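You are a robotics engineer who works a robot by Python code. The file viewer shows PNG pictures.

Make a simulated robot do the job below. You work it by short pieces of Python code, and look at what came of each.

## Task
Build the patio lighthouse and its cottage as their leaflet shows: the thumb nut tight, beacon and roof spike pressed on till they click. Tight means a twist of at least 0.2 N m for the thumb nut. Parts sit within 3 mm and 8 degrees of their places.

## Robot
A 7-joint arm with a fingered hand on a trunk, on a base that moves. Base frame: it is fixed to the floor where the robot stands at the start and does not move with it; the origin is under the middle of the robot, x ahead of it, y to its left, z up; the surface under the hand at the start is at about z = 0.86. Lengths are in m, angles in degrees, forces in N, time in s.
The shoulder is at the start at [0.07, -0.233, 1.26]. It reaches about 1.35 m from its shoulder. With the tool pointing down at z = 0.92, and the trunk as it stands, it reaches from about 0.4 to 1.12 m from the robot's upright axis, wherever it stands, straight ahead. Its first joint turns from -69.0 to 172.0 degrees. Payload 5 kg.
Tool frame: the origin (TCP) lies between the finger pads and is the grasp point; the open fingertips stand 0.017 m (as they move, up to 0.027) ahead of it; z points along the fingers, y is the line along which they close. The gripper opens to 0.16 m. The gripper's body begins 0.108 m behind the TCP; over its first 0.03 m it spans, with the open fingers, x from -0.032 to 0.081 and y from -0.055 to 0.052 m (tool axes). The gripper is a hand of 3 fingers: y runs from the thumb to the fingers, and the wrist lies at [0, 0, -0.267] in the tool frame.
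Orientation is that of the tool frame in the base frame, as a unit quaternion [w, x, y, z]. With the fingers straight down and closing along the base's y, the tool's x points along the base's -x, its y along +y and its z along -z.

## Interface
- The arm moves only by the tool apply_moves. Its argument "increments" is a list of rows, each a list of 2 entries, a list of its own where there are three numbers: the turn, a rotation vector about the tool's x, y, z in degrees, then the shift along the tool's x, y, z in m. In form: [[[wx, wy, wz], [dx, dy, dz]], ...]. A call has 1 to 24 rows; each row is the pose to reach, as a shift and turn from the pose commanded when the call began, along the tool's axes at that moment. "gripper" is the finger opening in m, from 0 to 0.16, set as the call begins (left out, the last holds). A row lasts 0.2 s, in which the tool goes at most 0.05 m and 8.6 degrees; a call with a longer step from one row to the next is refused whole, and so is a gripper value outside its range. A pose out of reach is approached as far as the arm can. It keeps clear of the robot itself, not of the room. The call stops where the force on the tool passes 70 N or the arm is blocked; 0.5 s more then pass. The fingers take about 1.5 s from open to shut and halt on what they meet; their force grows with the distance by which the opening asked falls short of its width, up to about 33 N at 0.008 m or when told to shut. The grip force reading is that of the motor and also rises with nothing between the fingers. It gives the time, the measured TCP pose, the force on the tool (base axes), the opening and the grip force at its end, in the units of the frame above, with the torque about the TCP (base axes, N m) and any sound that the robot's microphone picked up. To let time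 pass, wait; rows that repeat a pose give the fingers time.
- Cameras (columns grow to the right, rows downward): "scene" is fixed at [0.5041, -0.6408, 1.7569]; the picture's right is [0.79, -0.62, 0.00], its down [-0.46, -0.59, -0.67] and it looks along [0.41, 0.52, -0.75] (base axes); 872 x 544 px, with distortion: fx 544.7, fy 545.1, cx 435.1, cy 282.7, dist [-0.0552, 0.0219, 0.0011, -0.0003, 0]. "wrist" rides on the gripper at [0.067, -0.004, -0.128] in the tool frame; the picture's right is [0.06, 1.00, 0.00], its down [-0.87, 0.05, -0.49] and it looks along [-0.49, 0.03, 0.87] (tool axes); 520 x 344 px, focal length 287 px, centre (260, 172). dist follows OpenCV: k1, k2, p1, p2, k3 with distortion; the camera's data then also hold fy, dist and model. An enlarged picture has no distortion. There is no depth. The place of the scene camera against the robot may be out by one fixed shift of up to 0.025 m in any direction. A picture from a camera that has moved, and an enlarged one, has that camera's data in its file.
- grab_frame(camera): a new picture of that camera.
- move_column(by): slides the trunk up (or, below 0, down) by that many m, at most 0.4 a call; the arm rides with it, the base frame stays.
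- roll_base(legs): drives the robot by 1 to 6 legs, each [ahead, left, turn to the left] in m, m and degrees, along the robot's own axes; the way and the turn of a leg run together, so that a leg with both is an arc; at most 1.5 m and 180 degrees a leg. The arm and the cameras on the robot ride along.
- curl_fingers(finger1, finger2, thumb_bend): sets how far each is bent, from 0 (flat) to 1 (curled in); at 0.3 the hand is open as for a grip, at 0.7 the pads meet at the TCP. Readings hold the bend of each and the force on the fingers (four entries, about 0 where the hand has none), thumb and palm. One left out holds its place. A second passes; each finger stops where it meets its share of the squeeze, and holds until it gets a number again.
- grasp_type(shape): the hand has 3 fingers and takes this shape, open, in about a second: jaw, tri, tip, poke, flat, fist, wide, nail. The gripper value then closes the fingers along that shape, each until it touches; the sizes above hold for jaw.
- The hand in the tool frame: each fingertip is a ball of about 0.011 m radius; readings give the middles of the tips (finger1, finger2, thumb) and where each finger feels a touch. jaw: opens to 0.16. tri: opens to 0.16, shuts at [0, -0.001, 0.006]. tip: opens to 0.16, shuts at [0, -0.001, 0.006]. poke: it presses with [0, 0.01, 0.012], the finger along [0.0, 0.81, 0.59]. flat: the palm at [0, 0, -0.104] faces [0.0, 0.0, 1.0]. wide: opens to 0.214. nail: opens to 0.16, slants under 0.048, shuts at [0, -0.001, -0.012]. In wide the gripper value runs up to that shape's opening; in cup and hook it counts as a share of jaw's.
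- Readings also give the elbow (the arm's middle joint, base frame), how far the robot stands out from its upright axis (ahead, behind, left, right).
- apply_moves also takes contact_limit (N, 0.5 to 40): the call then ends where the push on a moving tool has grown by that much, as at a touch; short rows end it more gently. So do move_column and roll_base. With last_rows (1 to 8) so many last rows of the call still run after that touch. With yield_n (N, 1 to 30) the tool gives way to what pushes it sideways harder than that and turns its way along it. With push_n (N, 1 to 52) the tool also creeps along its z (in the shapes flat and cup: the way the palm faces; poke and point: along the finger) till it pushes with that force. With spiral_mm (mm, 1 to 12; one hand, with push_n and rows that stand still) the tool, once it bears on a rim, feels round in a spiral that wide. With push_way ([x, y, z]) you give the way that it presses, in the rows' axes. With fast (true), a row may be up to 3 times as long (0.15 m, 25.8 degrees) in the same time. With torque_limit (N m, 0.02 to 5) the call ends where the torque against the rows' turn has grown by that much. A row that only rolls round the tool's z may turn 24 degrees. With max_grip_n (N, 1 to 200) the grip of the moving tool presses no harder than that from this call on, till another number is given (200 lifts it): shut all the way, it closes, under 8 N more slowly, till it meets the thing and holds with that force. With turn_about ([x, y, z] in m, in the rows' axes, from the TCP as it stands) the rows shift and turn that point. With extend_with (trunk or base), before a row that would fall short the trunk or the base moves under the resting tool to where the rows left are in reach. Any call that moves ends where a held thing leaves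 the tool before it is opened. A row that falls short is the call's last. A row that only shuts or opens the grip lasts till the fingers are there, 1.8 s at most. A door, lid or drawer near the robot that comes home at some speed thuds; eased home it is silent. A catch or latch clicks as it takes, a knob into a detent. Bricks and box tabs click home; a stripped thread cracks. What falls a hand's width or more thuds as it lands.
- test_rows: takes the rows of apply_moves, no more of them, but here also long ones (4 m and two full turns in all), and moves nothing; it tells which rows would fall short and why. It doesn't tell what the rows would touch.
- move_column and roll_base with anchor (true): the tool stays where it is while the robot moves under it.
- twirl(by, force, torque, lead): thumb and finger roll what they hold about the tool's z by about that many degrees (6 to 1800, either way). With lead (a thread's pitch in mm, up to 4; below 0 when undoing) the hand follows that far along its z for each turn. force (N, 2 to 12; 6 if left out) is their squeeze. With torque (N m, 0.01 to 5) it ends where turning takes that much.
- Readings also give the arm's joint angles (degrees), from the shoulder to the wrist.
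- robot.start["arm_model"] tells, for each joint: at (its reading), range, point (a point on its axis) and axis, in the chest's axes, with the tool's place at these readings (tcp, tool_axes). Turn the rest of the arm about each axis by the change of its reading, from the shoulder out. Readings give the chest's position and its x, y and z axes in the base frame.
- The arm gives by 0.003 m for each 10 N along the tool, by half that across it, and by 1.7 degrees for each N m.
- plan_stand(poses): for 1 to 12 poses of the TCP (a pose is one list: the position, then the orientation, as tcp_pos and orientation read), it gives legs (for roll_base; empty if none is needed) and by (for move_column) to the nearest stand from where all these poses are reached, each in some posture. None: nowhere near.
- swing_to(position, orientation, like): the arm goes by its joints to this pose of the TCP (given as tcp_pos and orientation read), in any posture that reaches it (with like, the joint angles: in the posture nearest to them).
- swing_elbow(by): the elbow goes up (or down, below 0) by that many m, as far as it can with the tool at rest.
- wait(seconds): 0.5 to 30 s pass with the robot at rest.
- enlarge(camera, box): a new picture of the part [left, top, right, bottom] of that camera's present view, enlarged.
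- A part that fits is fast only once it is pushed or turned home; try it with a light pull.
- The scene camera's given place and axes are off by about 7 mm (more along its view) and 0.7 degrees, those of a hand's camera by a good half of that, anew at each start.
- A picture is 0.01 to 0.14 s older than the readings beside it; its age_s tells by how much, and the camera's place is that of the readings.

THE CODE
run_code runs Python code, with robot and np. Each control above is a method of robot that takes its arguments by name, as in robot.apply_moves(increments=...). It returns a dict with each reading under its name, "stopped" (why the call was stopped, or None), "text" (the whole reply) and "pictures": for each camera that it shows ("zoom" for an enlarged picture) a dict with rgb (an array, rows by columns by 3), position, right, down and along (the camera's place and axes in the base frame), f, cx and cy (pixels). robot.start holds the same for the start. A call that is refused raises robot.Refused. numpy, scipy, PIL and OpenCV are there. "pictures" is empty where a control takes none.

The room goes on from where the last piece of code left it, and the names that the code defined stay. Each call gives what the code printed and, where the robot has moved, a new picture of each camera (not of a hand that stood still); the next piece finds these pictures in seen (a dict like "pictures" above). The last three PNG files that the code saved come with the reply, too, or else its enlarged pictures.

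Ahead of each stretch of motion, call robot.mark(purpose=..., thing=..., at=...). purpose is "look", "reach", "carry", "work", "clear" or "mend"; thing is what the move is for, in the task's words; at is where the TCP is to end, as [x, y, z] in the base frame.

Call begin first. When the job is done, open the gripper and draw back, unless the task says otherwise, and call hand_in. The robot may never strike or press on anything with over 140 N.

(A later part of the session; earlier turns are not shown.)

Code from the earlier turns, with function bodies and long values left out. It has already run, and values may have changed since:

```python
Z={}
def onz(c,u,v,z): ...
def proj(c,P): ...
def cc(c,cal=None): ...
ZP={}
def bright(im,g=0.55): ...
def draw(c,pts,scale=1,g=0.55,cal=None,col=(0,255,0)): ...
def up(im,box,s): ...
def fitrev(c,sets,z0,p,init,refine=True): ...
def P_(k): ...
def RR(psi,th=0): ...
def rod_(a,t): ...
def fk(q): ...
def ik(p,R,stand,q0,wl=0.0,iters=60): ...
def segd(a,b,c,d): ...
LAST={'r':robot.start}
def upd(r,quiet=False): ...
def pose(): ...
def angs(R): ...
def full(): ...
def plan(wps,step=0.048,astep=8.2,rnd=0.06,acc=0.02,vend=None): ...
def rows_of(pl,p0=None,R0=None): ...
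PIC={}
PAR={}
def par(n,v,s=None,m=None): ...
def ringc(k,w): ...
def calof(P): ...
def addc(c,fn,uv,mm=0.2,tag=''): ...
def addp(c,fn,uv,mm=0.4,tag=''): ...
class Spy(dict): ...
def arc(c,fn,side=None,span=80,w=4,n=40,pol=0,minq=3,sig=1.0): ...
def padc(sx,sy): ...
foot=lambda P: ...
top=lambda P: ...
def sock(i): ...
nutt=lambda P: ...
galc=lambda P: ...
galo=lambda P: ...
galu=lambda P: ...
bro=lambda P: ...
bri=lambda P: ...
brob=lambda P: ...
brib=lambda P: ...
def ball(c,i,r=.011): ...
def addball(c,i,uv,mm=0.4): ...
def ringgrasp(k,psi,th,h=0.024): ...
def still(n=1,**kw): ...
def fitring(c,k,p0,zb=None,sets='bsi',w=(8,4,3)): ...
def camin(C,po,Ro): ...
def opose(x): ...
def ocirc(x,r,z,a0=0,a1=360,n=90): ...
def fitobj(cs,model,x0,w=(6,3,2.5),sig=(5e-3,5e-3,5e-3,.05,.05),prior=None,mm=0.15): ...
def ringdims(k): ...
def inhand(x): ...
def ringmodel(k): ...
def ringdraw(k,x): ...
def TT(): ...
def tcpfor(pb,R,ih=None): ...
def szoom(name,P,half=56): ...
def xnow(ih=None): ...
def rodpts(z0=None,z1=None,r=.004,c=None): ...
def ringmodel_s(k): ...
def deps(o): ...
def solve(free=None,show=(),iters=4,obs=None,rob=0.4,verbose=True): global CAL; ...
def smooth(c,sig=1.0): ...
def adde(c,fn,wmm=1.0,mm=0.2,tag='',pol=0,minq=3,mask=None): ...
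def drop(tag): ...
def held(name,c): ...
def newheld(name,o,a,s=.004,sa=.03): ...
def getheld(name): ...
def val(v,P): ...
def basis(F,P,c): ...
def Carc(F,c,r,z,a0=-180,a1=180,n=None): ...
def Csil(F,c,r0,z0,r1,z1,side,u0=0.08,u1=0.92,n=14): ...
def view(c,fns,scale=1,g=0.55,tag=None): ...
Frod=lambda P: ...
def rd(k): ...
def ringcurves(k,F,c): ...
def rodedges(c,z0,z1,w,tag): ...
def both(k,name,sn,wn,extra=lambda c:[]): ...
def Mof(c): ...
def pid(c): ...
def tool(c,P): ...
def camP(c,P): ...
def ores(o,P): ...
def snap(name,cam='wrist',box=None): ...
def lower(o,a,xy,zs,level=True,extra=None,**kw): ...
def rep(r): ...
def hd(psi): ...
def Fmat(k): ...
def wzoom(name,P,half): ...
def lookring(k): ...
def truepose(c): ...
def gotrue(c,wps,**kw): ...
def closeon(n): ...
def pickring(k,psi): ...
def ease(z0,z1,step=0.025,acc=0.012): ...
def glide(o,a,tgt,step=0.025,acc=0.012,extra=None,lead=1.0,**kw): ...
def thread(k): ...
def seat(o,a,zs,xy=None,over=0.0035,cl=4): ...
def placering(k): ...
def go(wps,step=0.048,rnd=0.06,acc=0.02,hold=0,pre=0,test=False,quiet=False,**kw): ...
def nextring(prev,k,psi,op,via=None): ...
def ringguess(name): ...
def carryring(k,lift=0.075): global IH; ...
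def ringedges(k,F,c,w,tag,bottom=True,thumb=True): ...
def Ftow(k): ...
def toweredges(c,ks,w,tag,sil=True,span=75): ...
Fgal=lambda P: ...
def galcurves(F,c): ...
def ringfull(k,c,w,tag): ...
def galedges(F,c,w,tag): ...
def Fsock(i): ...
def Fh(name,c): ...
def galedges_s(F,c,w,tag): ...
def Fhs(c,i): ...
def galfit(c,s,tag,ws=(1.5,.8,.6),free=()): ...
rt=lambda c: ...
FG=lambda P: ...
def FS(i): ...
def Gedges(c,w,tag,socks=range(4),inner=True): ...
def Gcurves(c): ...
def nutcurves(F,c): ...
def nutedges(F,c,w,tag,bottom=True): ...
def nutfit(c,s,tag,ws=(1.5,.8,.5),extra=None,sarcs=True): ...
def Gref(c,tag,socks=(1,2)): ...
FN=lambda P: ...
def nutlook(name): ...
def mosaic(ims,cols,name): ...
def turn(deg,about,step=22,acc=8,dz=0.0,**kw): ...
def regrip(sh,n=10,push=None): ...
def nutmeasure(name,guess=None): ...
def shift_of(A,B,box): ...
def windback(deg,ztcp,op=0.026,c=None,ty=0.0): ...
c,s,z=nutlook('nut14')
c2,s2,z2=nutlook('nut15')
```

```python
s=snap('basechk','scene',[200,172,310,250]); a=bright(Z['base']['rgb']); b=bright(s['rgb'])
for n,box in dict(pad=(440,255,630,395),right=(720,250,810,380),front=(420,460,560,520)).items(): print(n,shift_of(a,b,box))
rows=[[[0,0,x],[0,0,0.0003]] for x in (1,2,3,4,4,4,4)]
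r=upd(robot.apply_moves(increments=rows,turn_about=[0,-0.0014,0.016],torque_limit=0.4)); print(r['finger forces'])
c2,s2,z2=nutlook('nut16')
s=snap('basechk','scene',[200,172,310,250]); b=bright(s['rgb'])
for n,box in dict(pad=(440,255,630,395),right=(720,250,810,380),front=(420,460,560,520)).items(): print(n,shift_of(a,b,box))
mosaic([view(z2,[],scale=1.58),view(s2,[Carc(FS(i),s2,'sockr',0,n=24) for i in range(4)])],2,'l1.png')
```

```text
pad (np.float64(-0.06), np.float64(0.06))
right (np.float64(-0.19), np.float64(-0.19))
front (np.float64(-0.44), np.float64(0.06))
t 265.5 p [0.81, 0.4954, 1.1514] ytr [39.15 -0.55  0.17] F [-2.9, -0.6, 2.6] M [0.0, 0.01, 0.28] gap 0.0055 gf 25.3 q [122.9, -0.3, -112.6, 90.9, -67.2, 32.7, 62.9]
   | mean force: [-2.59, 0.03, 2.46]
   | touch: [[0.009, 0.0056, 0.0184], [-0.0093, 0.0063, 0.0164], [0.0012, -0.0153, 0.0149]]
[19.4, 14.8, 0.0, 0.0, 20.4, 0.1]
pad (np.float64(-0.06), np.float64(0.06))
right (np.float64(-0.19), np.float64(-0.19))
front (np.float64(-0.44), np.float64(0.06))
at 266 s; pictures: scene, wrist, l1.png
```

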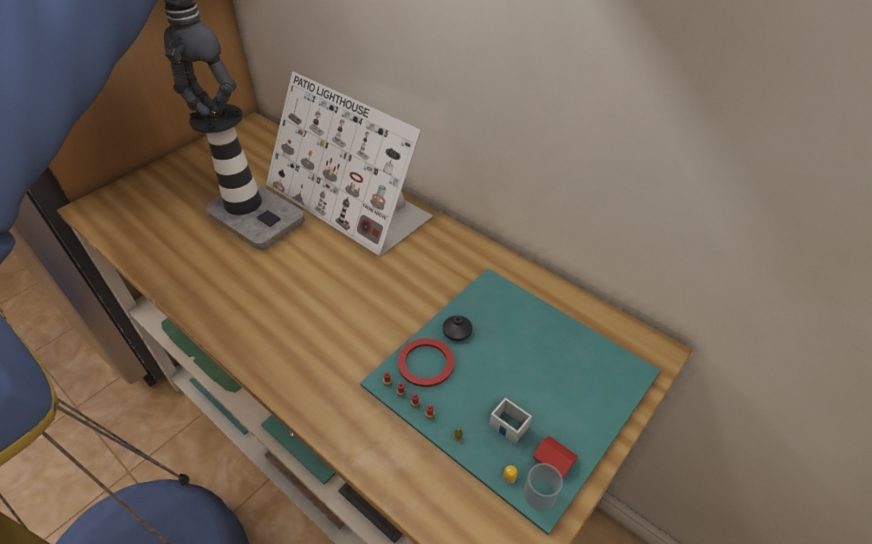

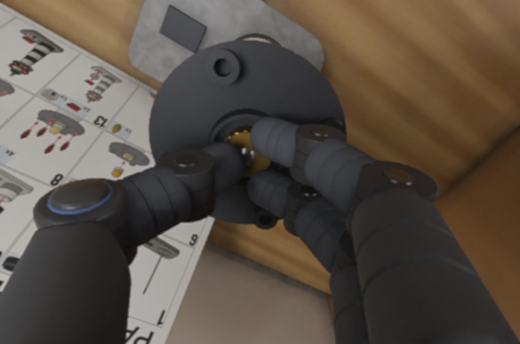

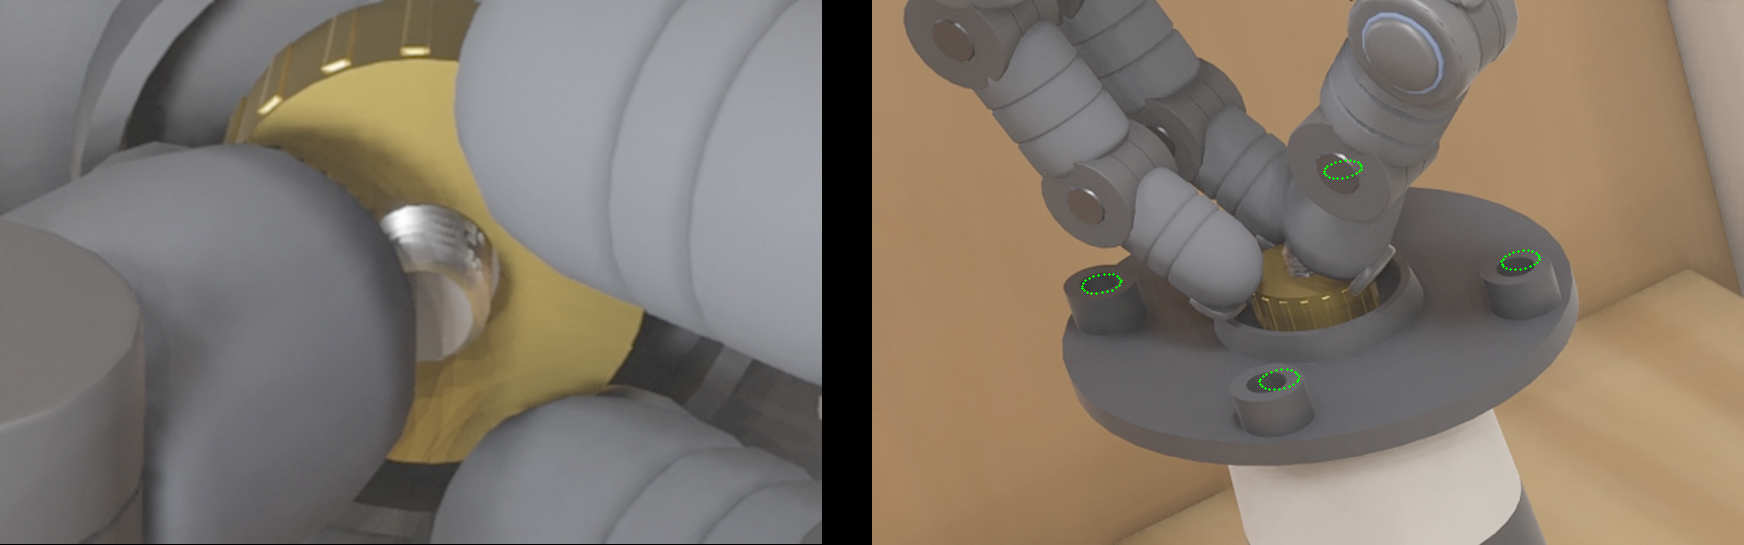

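```python
rows=[[[0,0,x],[0,0,0.0]] for x in (2,4,6,8,10,10,10)]
r=upd(robot.apply_moves(increments=rows,turn_about=[0,-0.0014,0.016],torque_limit=0.15)); print(r['finger forces'])
c2,s2,z2=nutlook('nut17')
s=snap('basechk','scene',[200,172,310,250]); b=bright(s['rgb'])
for n,box in dict(pad=(440,255,630,395),right=(720,250,810,380),front=(420,460,560,520)).items(): print(n,shift_of(a,b,box))
mosaic([view(z2,[],scale=1.58),view(s2,[Carc(FS(i),s2,'sockr',0,n=24) for i in range(4)])],2,'l1.png')
```

```text
t 267.0 p [0.8098, 0.4953, 1.1515] ytr [29.07 -0.47 -0.  ] F [-3.7, -0.5, 1.0] M [0.04, -0.04, 0.3] gap 0.0053 gf 24.9 q [121.7, 0.2, -110.9, 90.7, -69.0, 31.7, 72.3]
   | mean force: [-3.55, 0.03, 1.38]
   | touch: [[0.0092, 0.006, 0.0172], [-0.0088, 0.0068, 0.0176], [-0.0014, -0.0151, 0.0164]]
[18.2, 16.6, 0.2, 0.0, 20.1, 0.0]
pad (np.float64(-0.06), np.float64(0.06))
right (np.float64(-0.19), np.float64(-0.19))
front (np.float64(-0.44), np.float64(0.06))
at 267 s; pictures: scene, wrist, l1.png
```

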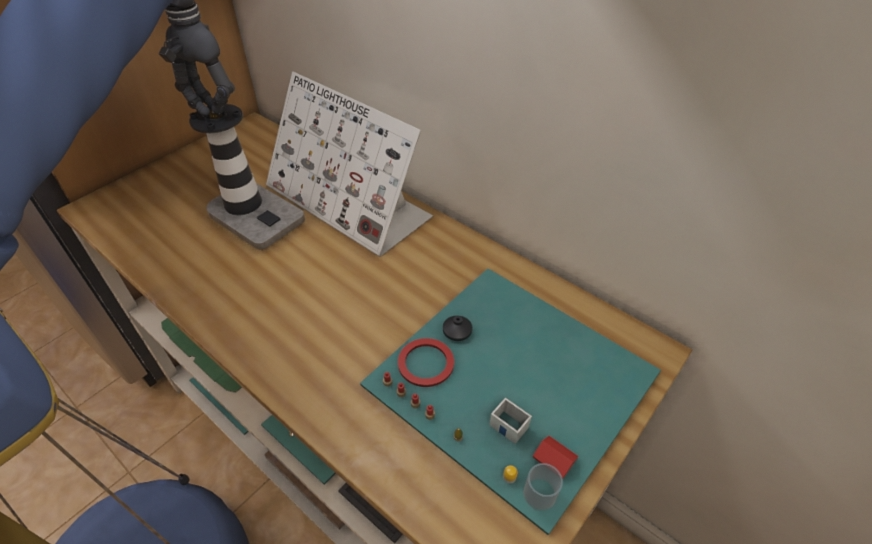

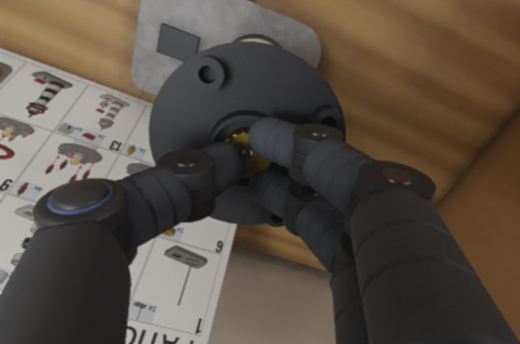

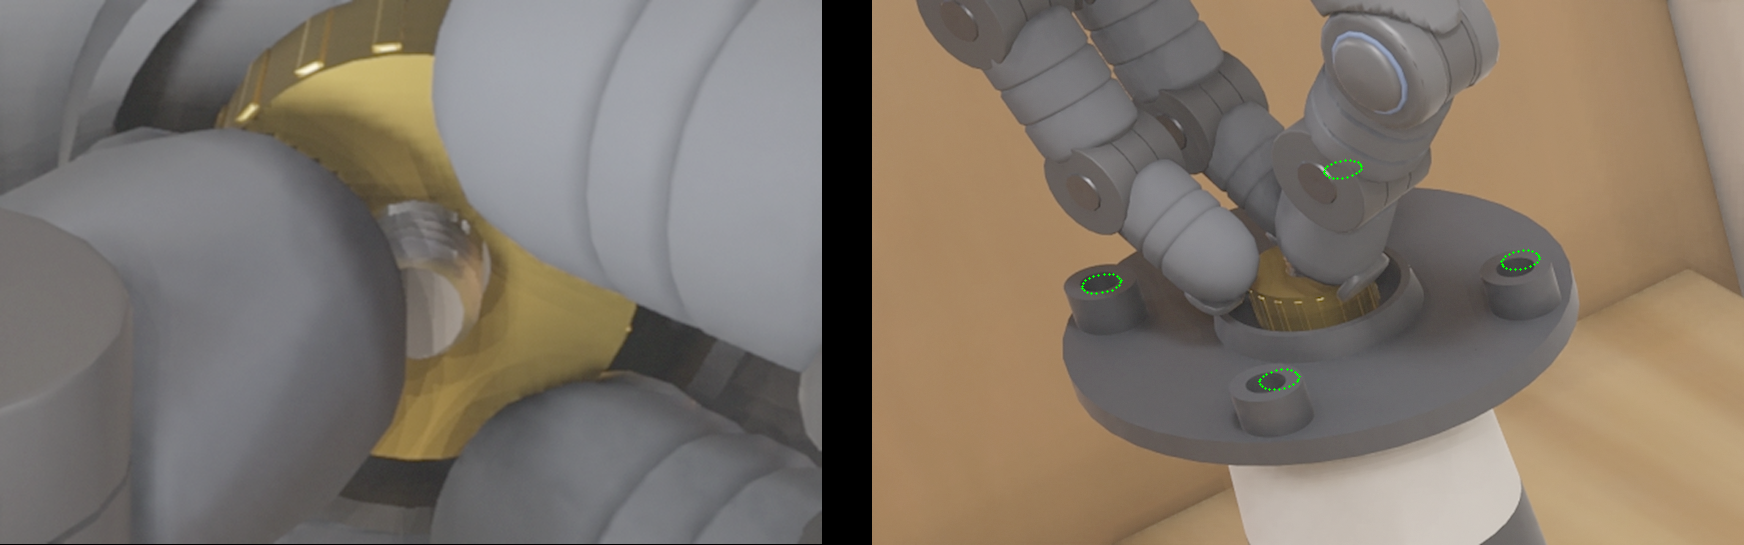

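```python
drop('Nm'); drop('Ntop')
pb=onz(cc(ZP['beacon']),*proj(cc(ZP['beacon']),np.array([0,0,0.]))*0+[436,300],PAR['zm']+0.004)
x,_,_=fitrev(ZP['beacon'],[[(381,285),(395,322),(435,342),(470,328),(482,305)],[(384,275),(400,311),(437,325),(472,312)],[(440,205),(405,240),(445,277),(482,243)]],PAR['zm'],pb,[(.011,0),(.011,.008),(.008,.026)])
par('beax',x[0]);par('beay',x[1]);par('bear',.011);par('beah',.021,.003);par('beaH',.027,.003);par('beaR',.0082,.001);par('beaw',.0076,.002)
Fbea=Fmat('bea')
def beacurves(F,c): return [Carc(F,c,'bear',0,-90,90),Carc(F,c,'bear','beaw',-90,90),Carc(F,c,'bear','beah'),Carc(F,c,'beaR','beaH'),Csil(F,c,'bear',0,'bear','beah',1),Csil(F,c,'bear',0,'bear','beah',-1)]
p,R=pose(); Rg=RR(92,0); g=np.array([x[0],x[1],PAR['zm']+0.016+0.0058])
robot.mark(purpose='clear',thing='thumb nut',at=list(p+[0,0,0.05]))
wps=[(p+[0,0,0.055],R,0.03),(g+[0.0,.13,.17],None),(g+[0,0,0.055],Rg)]
go(wps,test=True,rnd=.06,acc=.026,step=.0497)
still(1,gripper=0.036)
robot.mark(purpose='reach',thing='beacon',at=list(g))
go(wps,rnd=.06,acc=.026,step=.0497)
c=wzoom('beah',Fbea(PAR)[0]+[0,0,.014],70); s=szoom('Gfs2',[*TT(),1.125],45)
mosaic([view(ZP['beacon'],beacurves(Fbea,ZP['beacon'])),view(c,beacurves(Fbea,c),scale=1.58),view(PIC['beaconw'],beacurves(Fbea,PIC['beaconw']),scale=1.58),view(s,Gcurves(s)+nutcurves(FN,s))],2,'l1.png')
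```

```text
23 every row is in reach
fingertips at the last pose, as now bent (base frame): [[0.831, -0.444, 0.945], [0.83, -0.414, 0.944], [0.854, -0.428, 0.948]]
t 268.0 p [0.8105, 0.4953, 1.1515] ytr [28.6  -0.61  0.08] F [0.1, -0.8, 0.3] M [0.0, -0.04, 0.03] gap 0.0372 gf 0.0 q [121.7, 0.2, -110.9, 90.6, -69.2, 31.8, 72.6]
   | mean force: [-1.46, -0.68, 0.51]
t 273.5 p [0.8462, -0.4283, 0.9483] ytr [91.94 -0.16 -0.  ] F [0.3, 0.2, 0.0] M [-0.02, 0.01, 0.02] gap 0.0362 gf 0.1 q [135.2, 82.5, -142.5, 101.6, -81.5, 3.2, -64.1]
at 274 s; pictures: scene, wrist, l1.png
```

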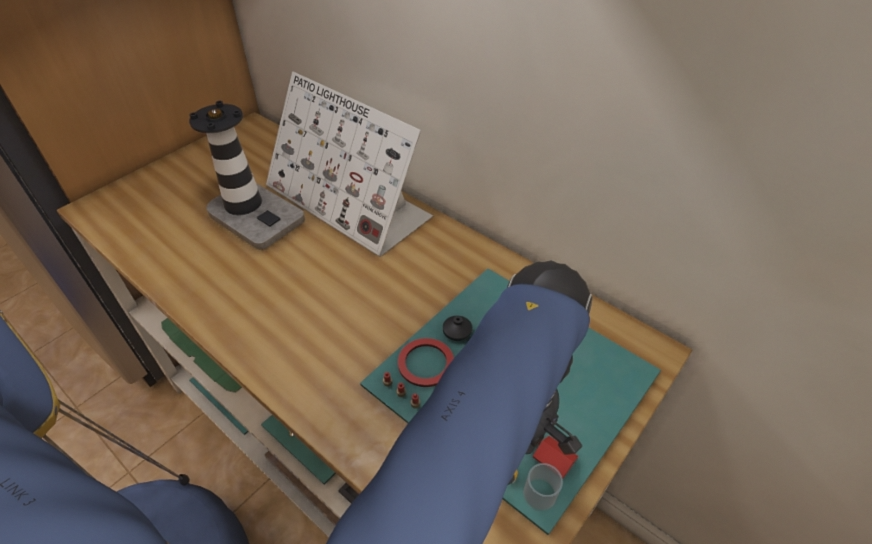

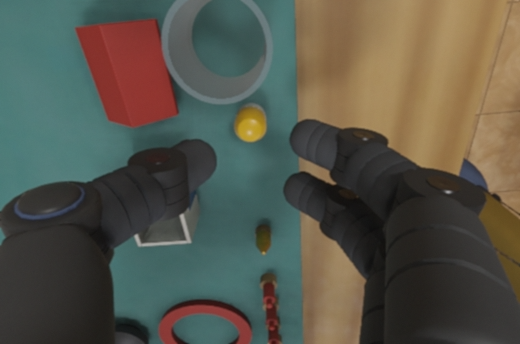

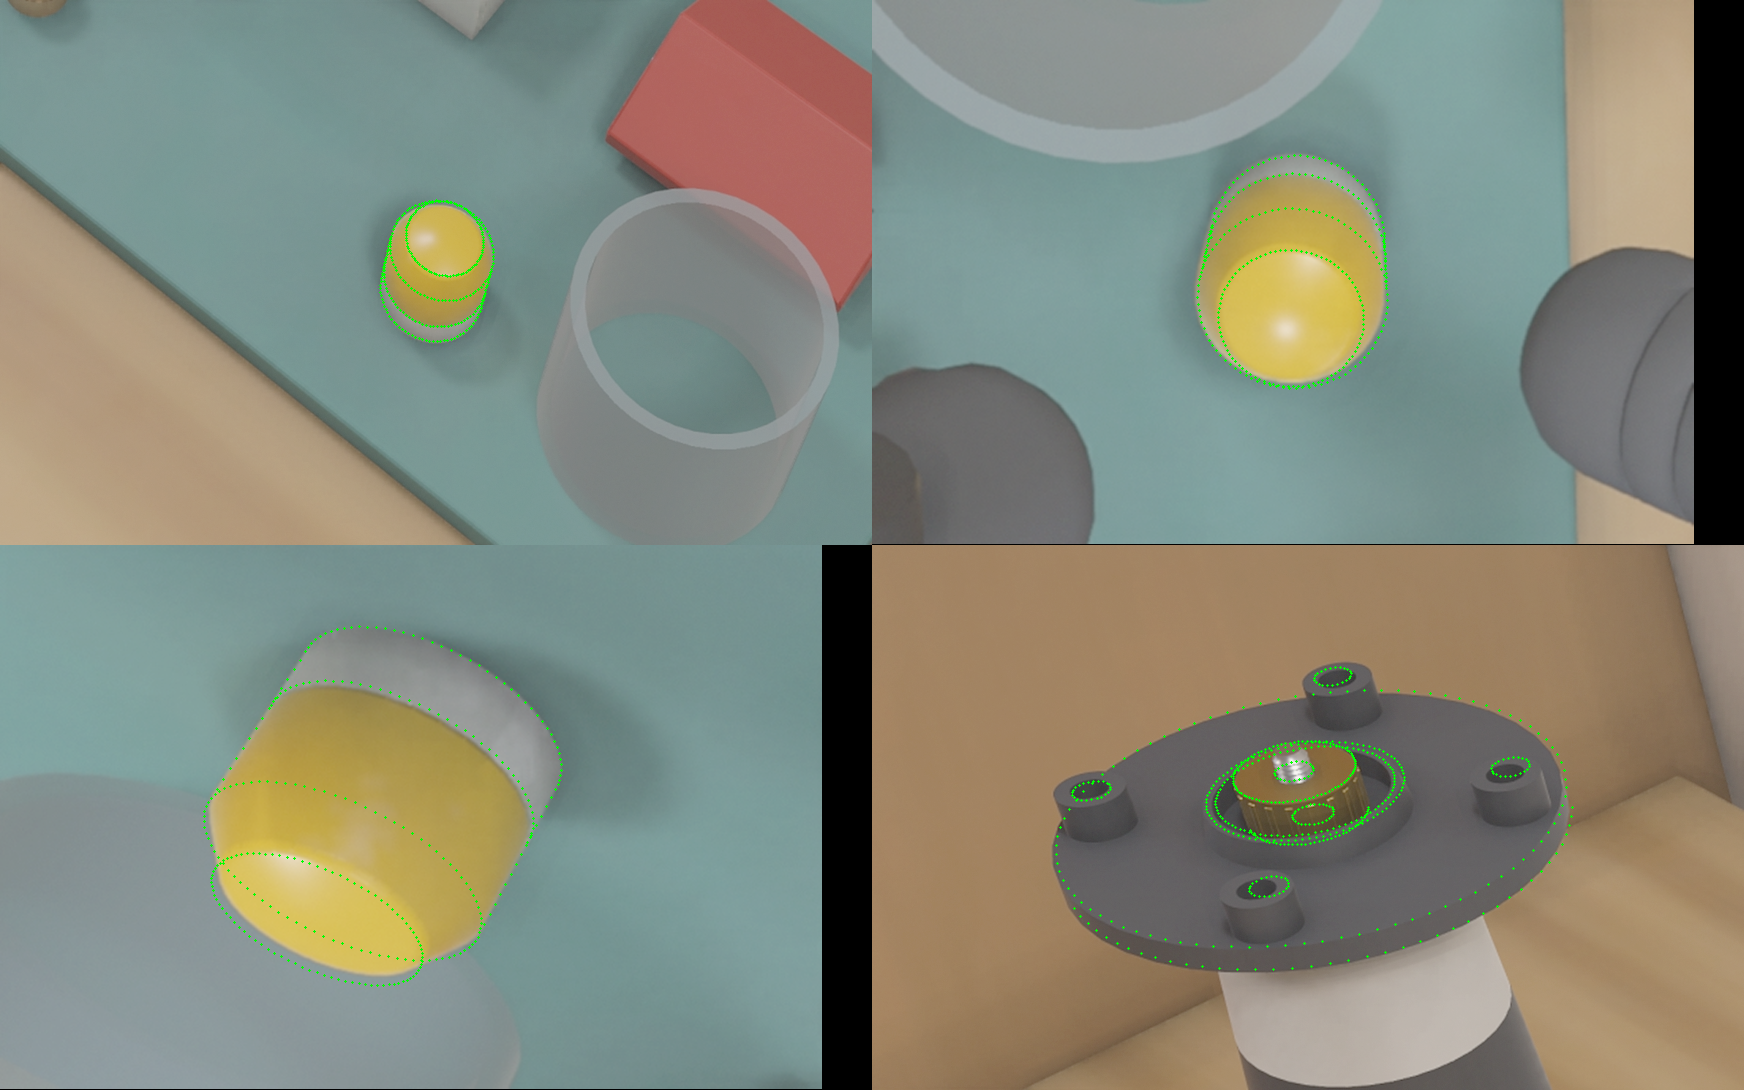

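```python
snap('glassw2',box=[135,0,305,112]); snap('croofw',box=[45,10,225,135]); snap('spikew2',box=[225,215,305,268]); snap('postsw',box=[215,265,335,344]); snap('wallsw2',box=[110,175,230,255])
def beaedges(F,c,w,tag,parts=(0,1,2,3,4)):
    L=[Carc(F,c,'bear',0,-80,80),Carc(F,c,'bear','beaw',-70,70),Carc(F,c,'beaR','beaH'),Csil(F,c,'bear',0,'bear','beah',1),Csil(F,c,'bear',0,'bear','beah',-1)]
    for i in parts: adde(c,L[i],w,tag=tag+str(i),minq=2)
PAR['beaH']=.026;PAR['beaR']=.008;PAR['beaw']=.008;PAR['beah']=.020
for w in (1,.6,.4):
    drop('mbea')
    for cc_ in (c,ZP['beacon'],PIC['beaconw']): beaedges(Fbea,cc_,w,'mbea')
    solve(free=['bea',pid(c)],show=['bea',pid(c)] if w<.5 else (),verbose=w<.5)
par('Gx',.8112,.001);par('Gy',.4928,.001);par('Gz',1.1259,.0005);par('Ga',56.3,3)
for w in (1.5,.8,.6):
    drop('Gf'); Gedges(s,w,'Gfs',inner=False); solve(free=['G'],show=['G'] if w<.7 else (),verbose=w<.7)
g=np.array([PAR['beax'],PAR['beay'],PAR['zm']+0.0155+0.0058])-0.0005*Rg[:,1]
r=gotrue(c,[(np.r_[g[:2],g[2]+.035],Rg),(g,Rg)],step=0.008,rnd=0.01,contact_limit=3)
if not r['stopped']:
    r=regrip([0,0,0],n=12)
    c=wzoom('beag',pose()[0],70); newheld('hB',[0,0,0.0213],[0,0],sa=.05)
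    mosaic([view(c,beacurves(held('hB',c),c),scale=1.58)],1,'l1.png')
```

```text
bad: 
beax=0.8479(0.1) beay=-0.4277(0.1) bear=0.0110(0.0) beah=0.0210(3.0) beaH=0.0257(0.2) beaR=0.0083(0.1) beaw=0.0082(0.2) q58_0=-0.0004(0.1) q58_1=-0.0000(0.2) q58_2=-0.0001(0.5) q58_3=0.0000(1.2) q58_4=0.0001(1.2) q58_5=0.0000(1.2)
bad: 
Gx=0.8113(0.2) Gy=0.4927(0.6) Gz=1.1257(0.3) Ga=55.7762(140.7)
t 276.3 p [0.851, -0.4273, 0.891] ytr [91.94 -0.24 -0.09] F [0.8, 0.2, -0.2] M [-0.02, 0.0, -0.02] gap 0.0362 gf 0.0 q [114.3, 82.9, -126.6, 99.5, -77.3, 0.4, -65.2]
t 278.9 p [0.8507, -0.427, 0.8909] ytr [91.94 -0.24 -0.09] F [0.2, 0.3, -0.3] M [0.03, -0.04, -0.02] gap 0.0111 gf 11.9 q [114.3, 82.9, -126.7, 99.5, -77.2, 0.4, -65.1]
   | mean force: [-0.09, 0.22, 0.07]
   | touch: [[0.0075, 0.0103, 0.0051], [-0.0087, 0.0112, 0.0057], [-0.0012, -0.007, 0.0055]]
[[0.0153, 0.0142, 0.0059], [-0.0151, 0.0168, 0.0057], [0.0005, -0.0156, 0.0042]] [4.0, 5.4, 0.0, 0.0, 9.8, 0.0]
at 279 s; pictures: scene, wrist, l1.png
```

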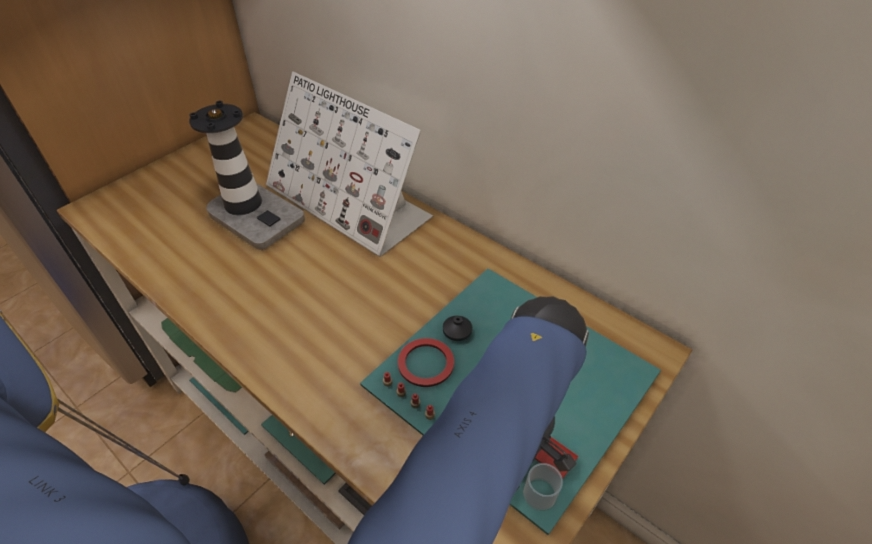

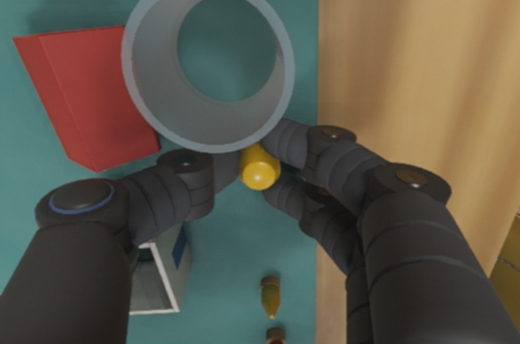

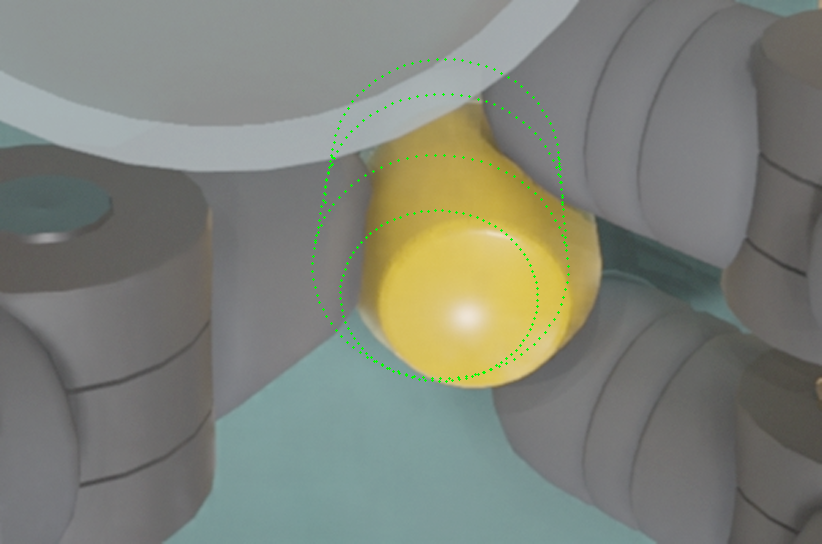

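```python
newheld('hB',[-0.001,0.003,0.0218],[0,0],sa=.05); IH=getheld('hB'); p,R=pose(); RB=RR(45,0); top_=tcpfor([*TT(),PAR['rodz']+0.022],RB)
robot.mark(purpose='carry',thing='beacon',at=list(tcpfor([*TT(),1.137],RB)))
go([(p+[0,0,0.085],R,0.035),(top_+[0.04,-0.2,0.012],None),(top_,RB)],step=0.0497,acc=0.03,rnd=0.07); print(LAST['r']['fingertips'],LAST['r']['finger forces'])
c=wzoom('beat',pose()[0]+[0,0,-.025],125); s=szoom('beats',pose()[0]+[0,0,-.025],45); z=wzoom('beatz',pose()[0]+[0,0,-.008],50)
mosaic([view(s,beacurves(held('hB',s),s)+[top]),view(c,beacurves(held('hB',c),c)+Gcurves(c),scale=1.58),view(z,beacurves(held('hB',z),z),scale=1.58)],2,'l1.png')
```

```text
t 284.9 p [0.8096, 0.4878, 1.1895] ytr [44.92  0.45 -0.19] F [-0.9, 0.8, -0.6] M [0.02, -0.01, 0.02] gap 0.0112 gf 11.8 q [124.6, 1.5, -110.3, 91.4, -69.4, 33.7, 56.0]
   | touch: [[0.0074, 0.0099, 0.0057], [-0.0087, 0.0108, 0.0069], [-0.0002, -0.0074, 0.0046]]
[[0.0153, 0.0142, 0.0059], [-0.0151, 0.0168, 0.0057], [0.0005, -0.0156, 0.0042]] [4.1, 6.7, 0.0, 0.0, 10.8, 0.0]
at 285 s; pictures: scene, wrist, l1.png
```

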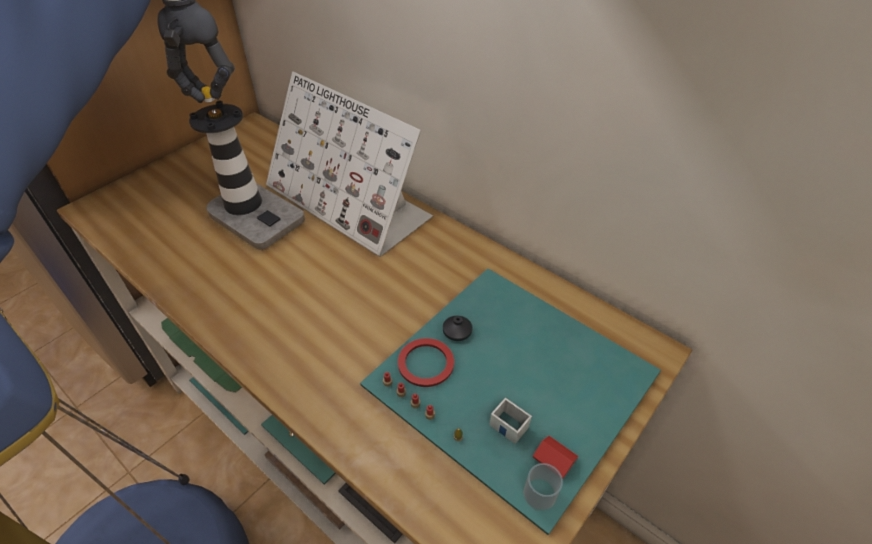

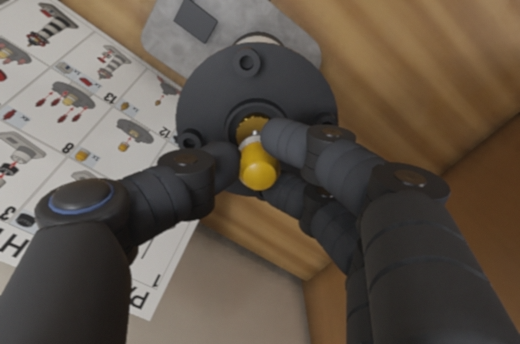

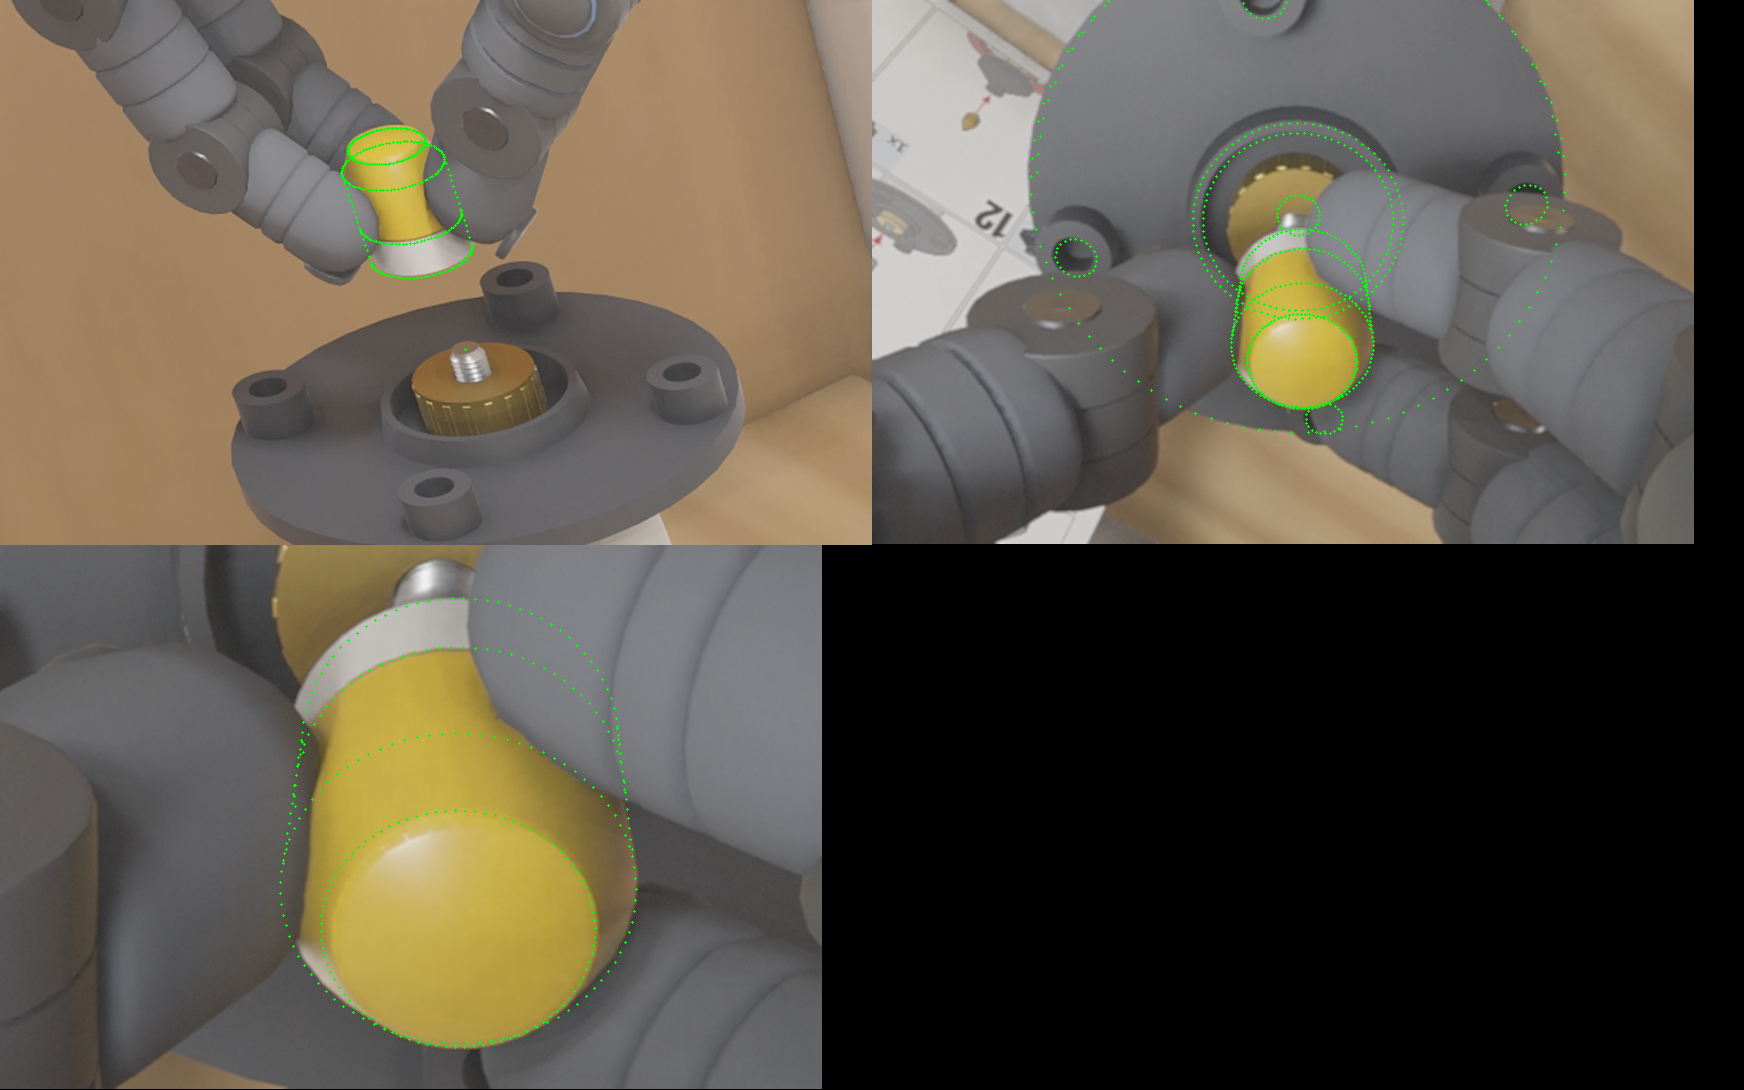

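```python
def Gref2(c,w,tag):
    C=camP(c,PAR)
    L=[Carc(FG,c,'galr',0,-65,65),Carc(FG,c,'gir','gih',-25,75),Carc(FG,c,'gii','gih',-25,75)]
    ac=np.degrees(np.arctan2(C['position'][1]-PAR['Gy'],C['position'][0]-PAR['Gx']))
    for i in range(4):
        d=(PAR['Ga']+90*i-ac+180)%360-180
        if -55<d<80: L.append(Carc(FS(i),c,'sockr',0,n=24))
    for i,f in enumerate(L): adde(c,f,w,tag=tag+'G%d'%i,minq=2)
def beafit(c,s,z,tag,free=()):
    for w in (1.2,.7,.4):
        drop(tag); Fs=held('hB',s); Fz=held('hB',z)
        for i,f in enumerate([Carc(Fs,s,'bear',0,-70,85),Carc(Fs,s,'bear','beaw',-40,40),Carc(Fs,s,'beaR','beaH',100,260),Csil(Fs,s,'bear',0,'bear','beaw',1,n=6)]): adde(s,f,w,tag=tag+'s%d'%i,minq=2)
        for i,f in enumerate([Carc(Fz,z,'bear',0,0,75),Carc(Fz,z,'bear','beaw',0,55),Carc(Fz,z,'beaR','beaH')]): adde(z,f,w,tag=tag+'w%d'%i,minq=2)
        Gref2(c,max(w,.6),tag)
        solve(free=['hB',pid(c)]+list(free),show=['hB',pid(c)] if w<.5 else (),verbose=w<.5)
    o,a=held('hB',c)(PAR); print(o,a,TT()); return o,a
o,a=beafit(c,s,z,'hBt')
glide(o,a,[*TT(),PAR['rodz']+0.003],step=0.008,acc=0.005,lead=0.6)
c=wzoom('beal',pose()[0]+[0,0,-.03],135); s=szoom('beals',pose()[0]+[0,0,-.025],45); z=wzoom('bealz',pose()[0]+[0,0,-.008],50)
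o,a=beafit(c,s,z,'hBl',free=[pid(PIC['beat'])])
mosaic([view(s,beacurves(held('hB',s),s)+[top]),view(c,beacurves(held('hB',c),c)+Gcurves(c),scale=1.58),view(z,beacurves(held('hB',z),z)+nutcurves(FN,z),scale=1.58)],2,'l1.png')
```

```text
bad: 
hBx=-0.0011(0.3) hBy=0.0021(0.2) hBz=0.0215(0.4) hBa=0.0074(12.4) hBb=0.0388(11.7) q60_0=0.0000(0.1) q60_1=0.0007(0.1) q60_2=0.0000(0.4) q60_3=0.0003(1.2) q60_4=0.0001(1.2) q60_5=0.0000(1.2)
[0.8087 0.4909 1.1686] [-0.0342  0.0144  0.9993] [0.8112 0.4928]
t 286.4 p [0.8149, 0.4896, 1.1668] ytr [44.91 -0.46 -2.18] F [0.5, 0.0, 1.1] M [-0.02, 0.04, -0.02] gap 0.0112 gf 11.8 q [122.3, 1.9, -110.7, 90.7, -68.4, 33.3, 55.4]
   | touch: [[0.0076, 0.01, 0.0059], [-0.0085, 0.0108, 0.0053], [-0.0009, -0.0076, 0.0034]]
bad: 
hBx=-0.0011(0.2) hBy=0.0022(0.1) hBz=0.0216(0.3) hBa=0.0039(8.8) hBb=0.0393(8.3) q61_0=0.0003(0.1) q61_1=-0.0007(0.1) q61_2=-0.0003(0.3) q61_3=-0.0001(1.2) q61_4=-0.0003(1.2) q61_5=0.0002(1.2)
[0.813  0.4922 1.1449] [0.0024 0.0044 1.    ] [0.8112 0.4928]
at 286 s; pictures: scene, wrist, l1.png
```

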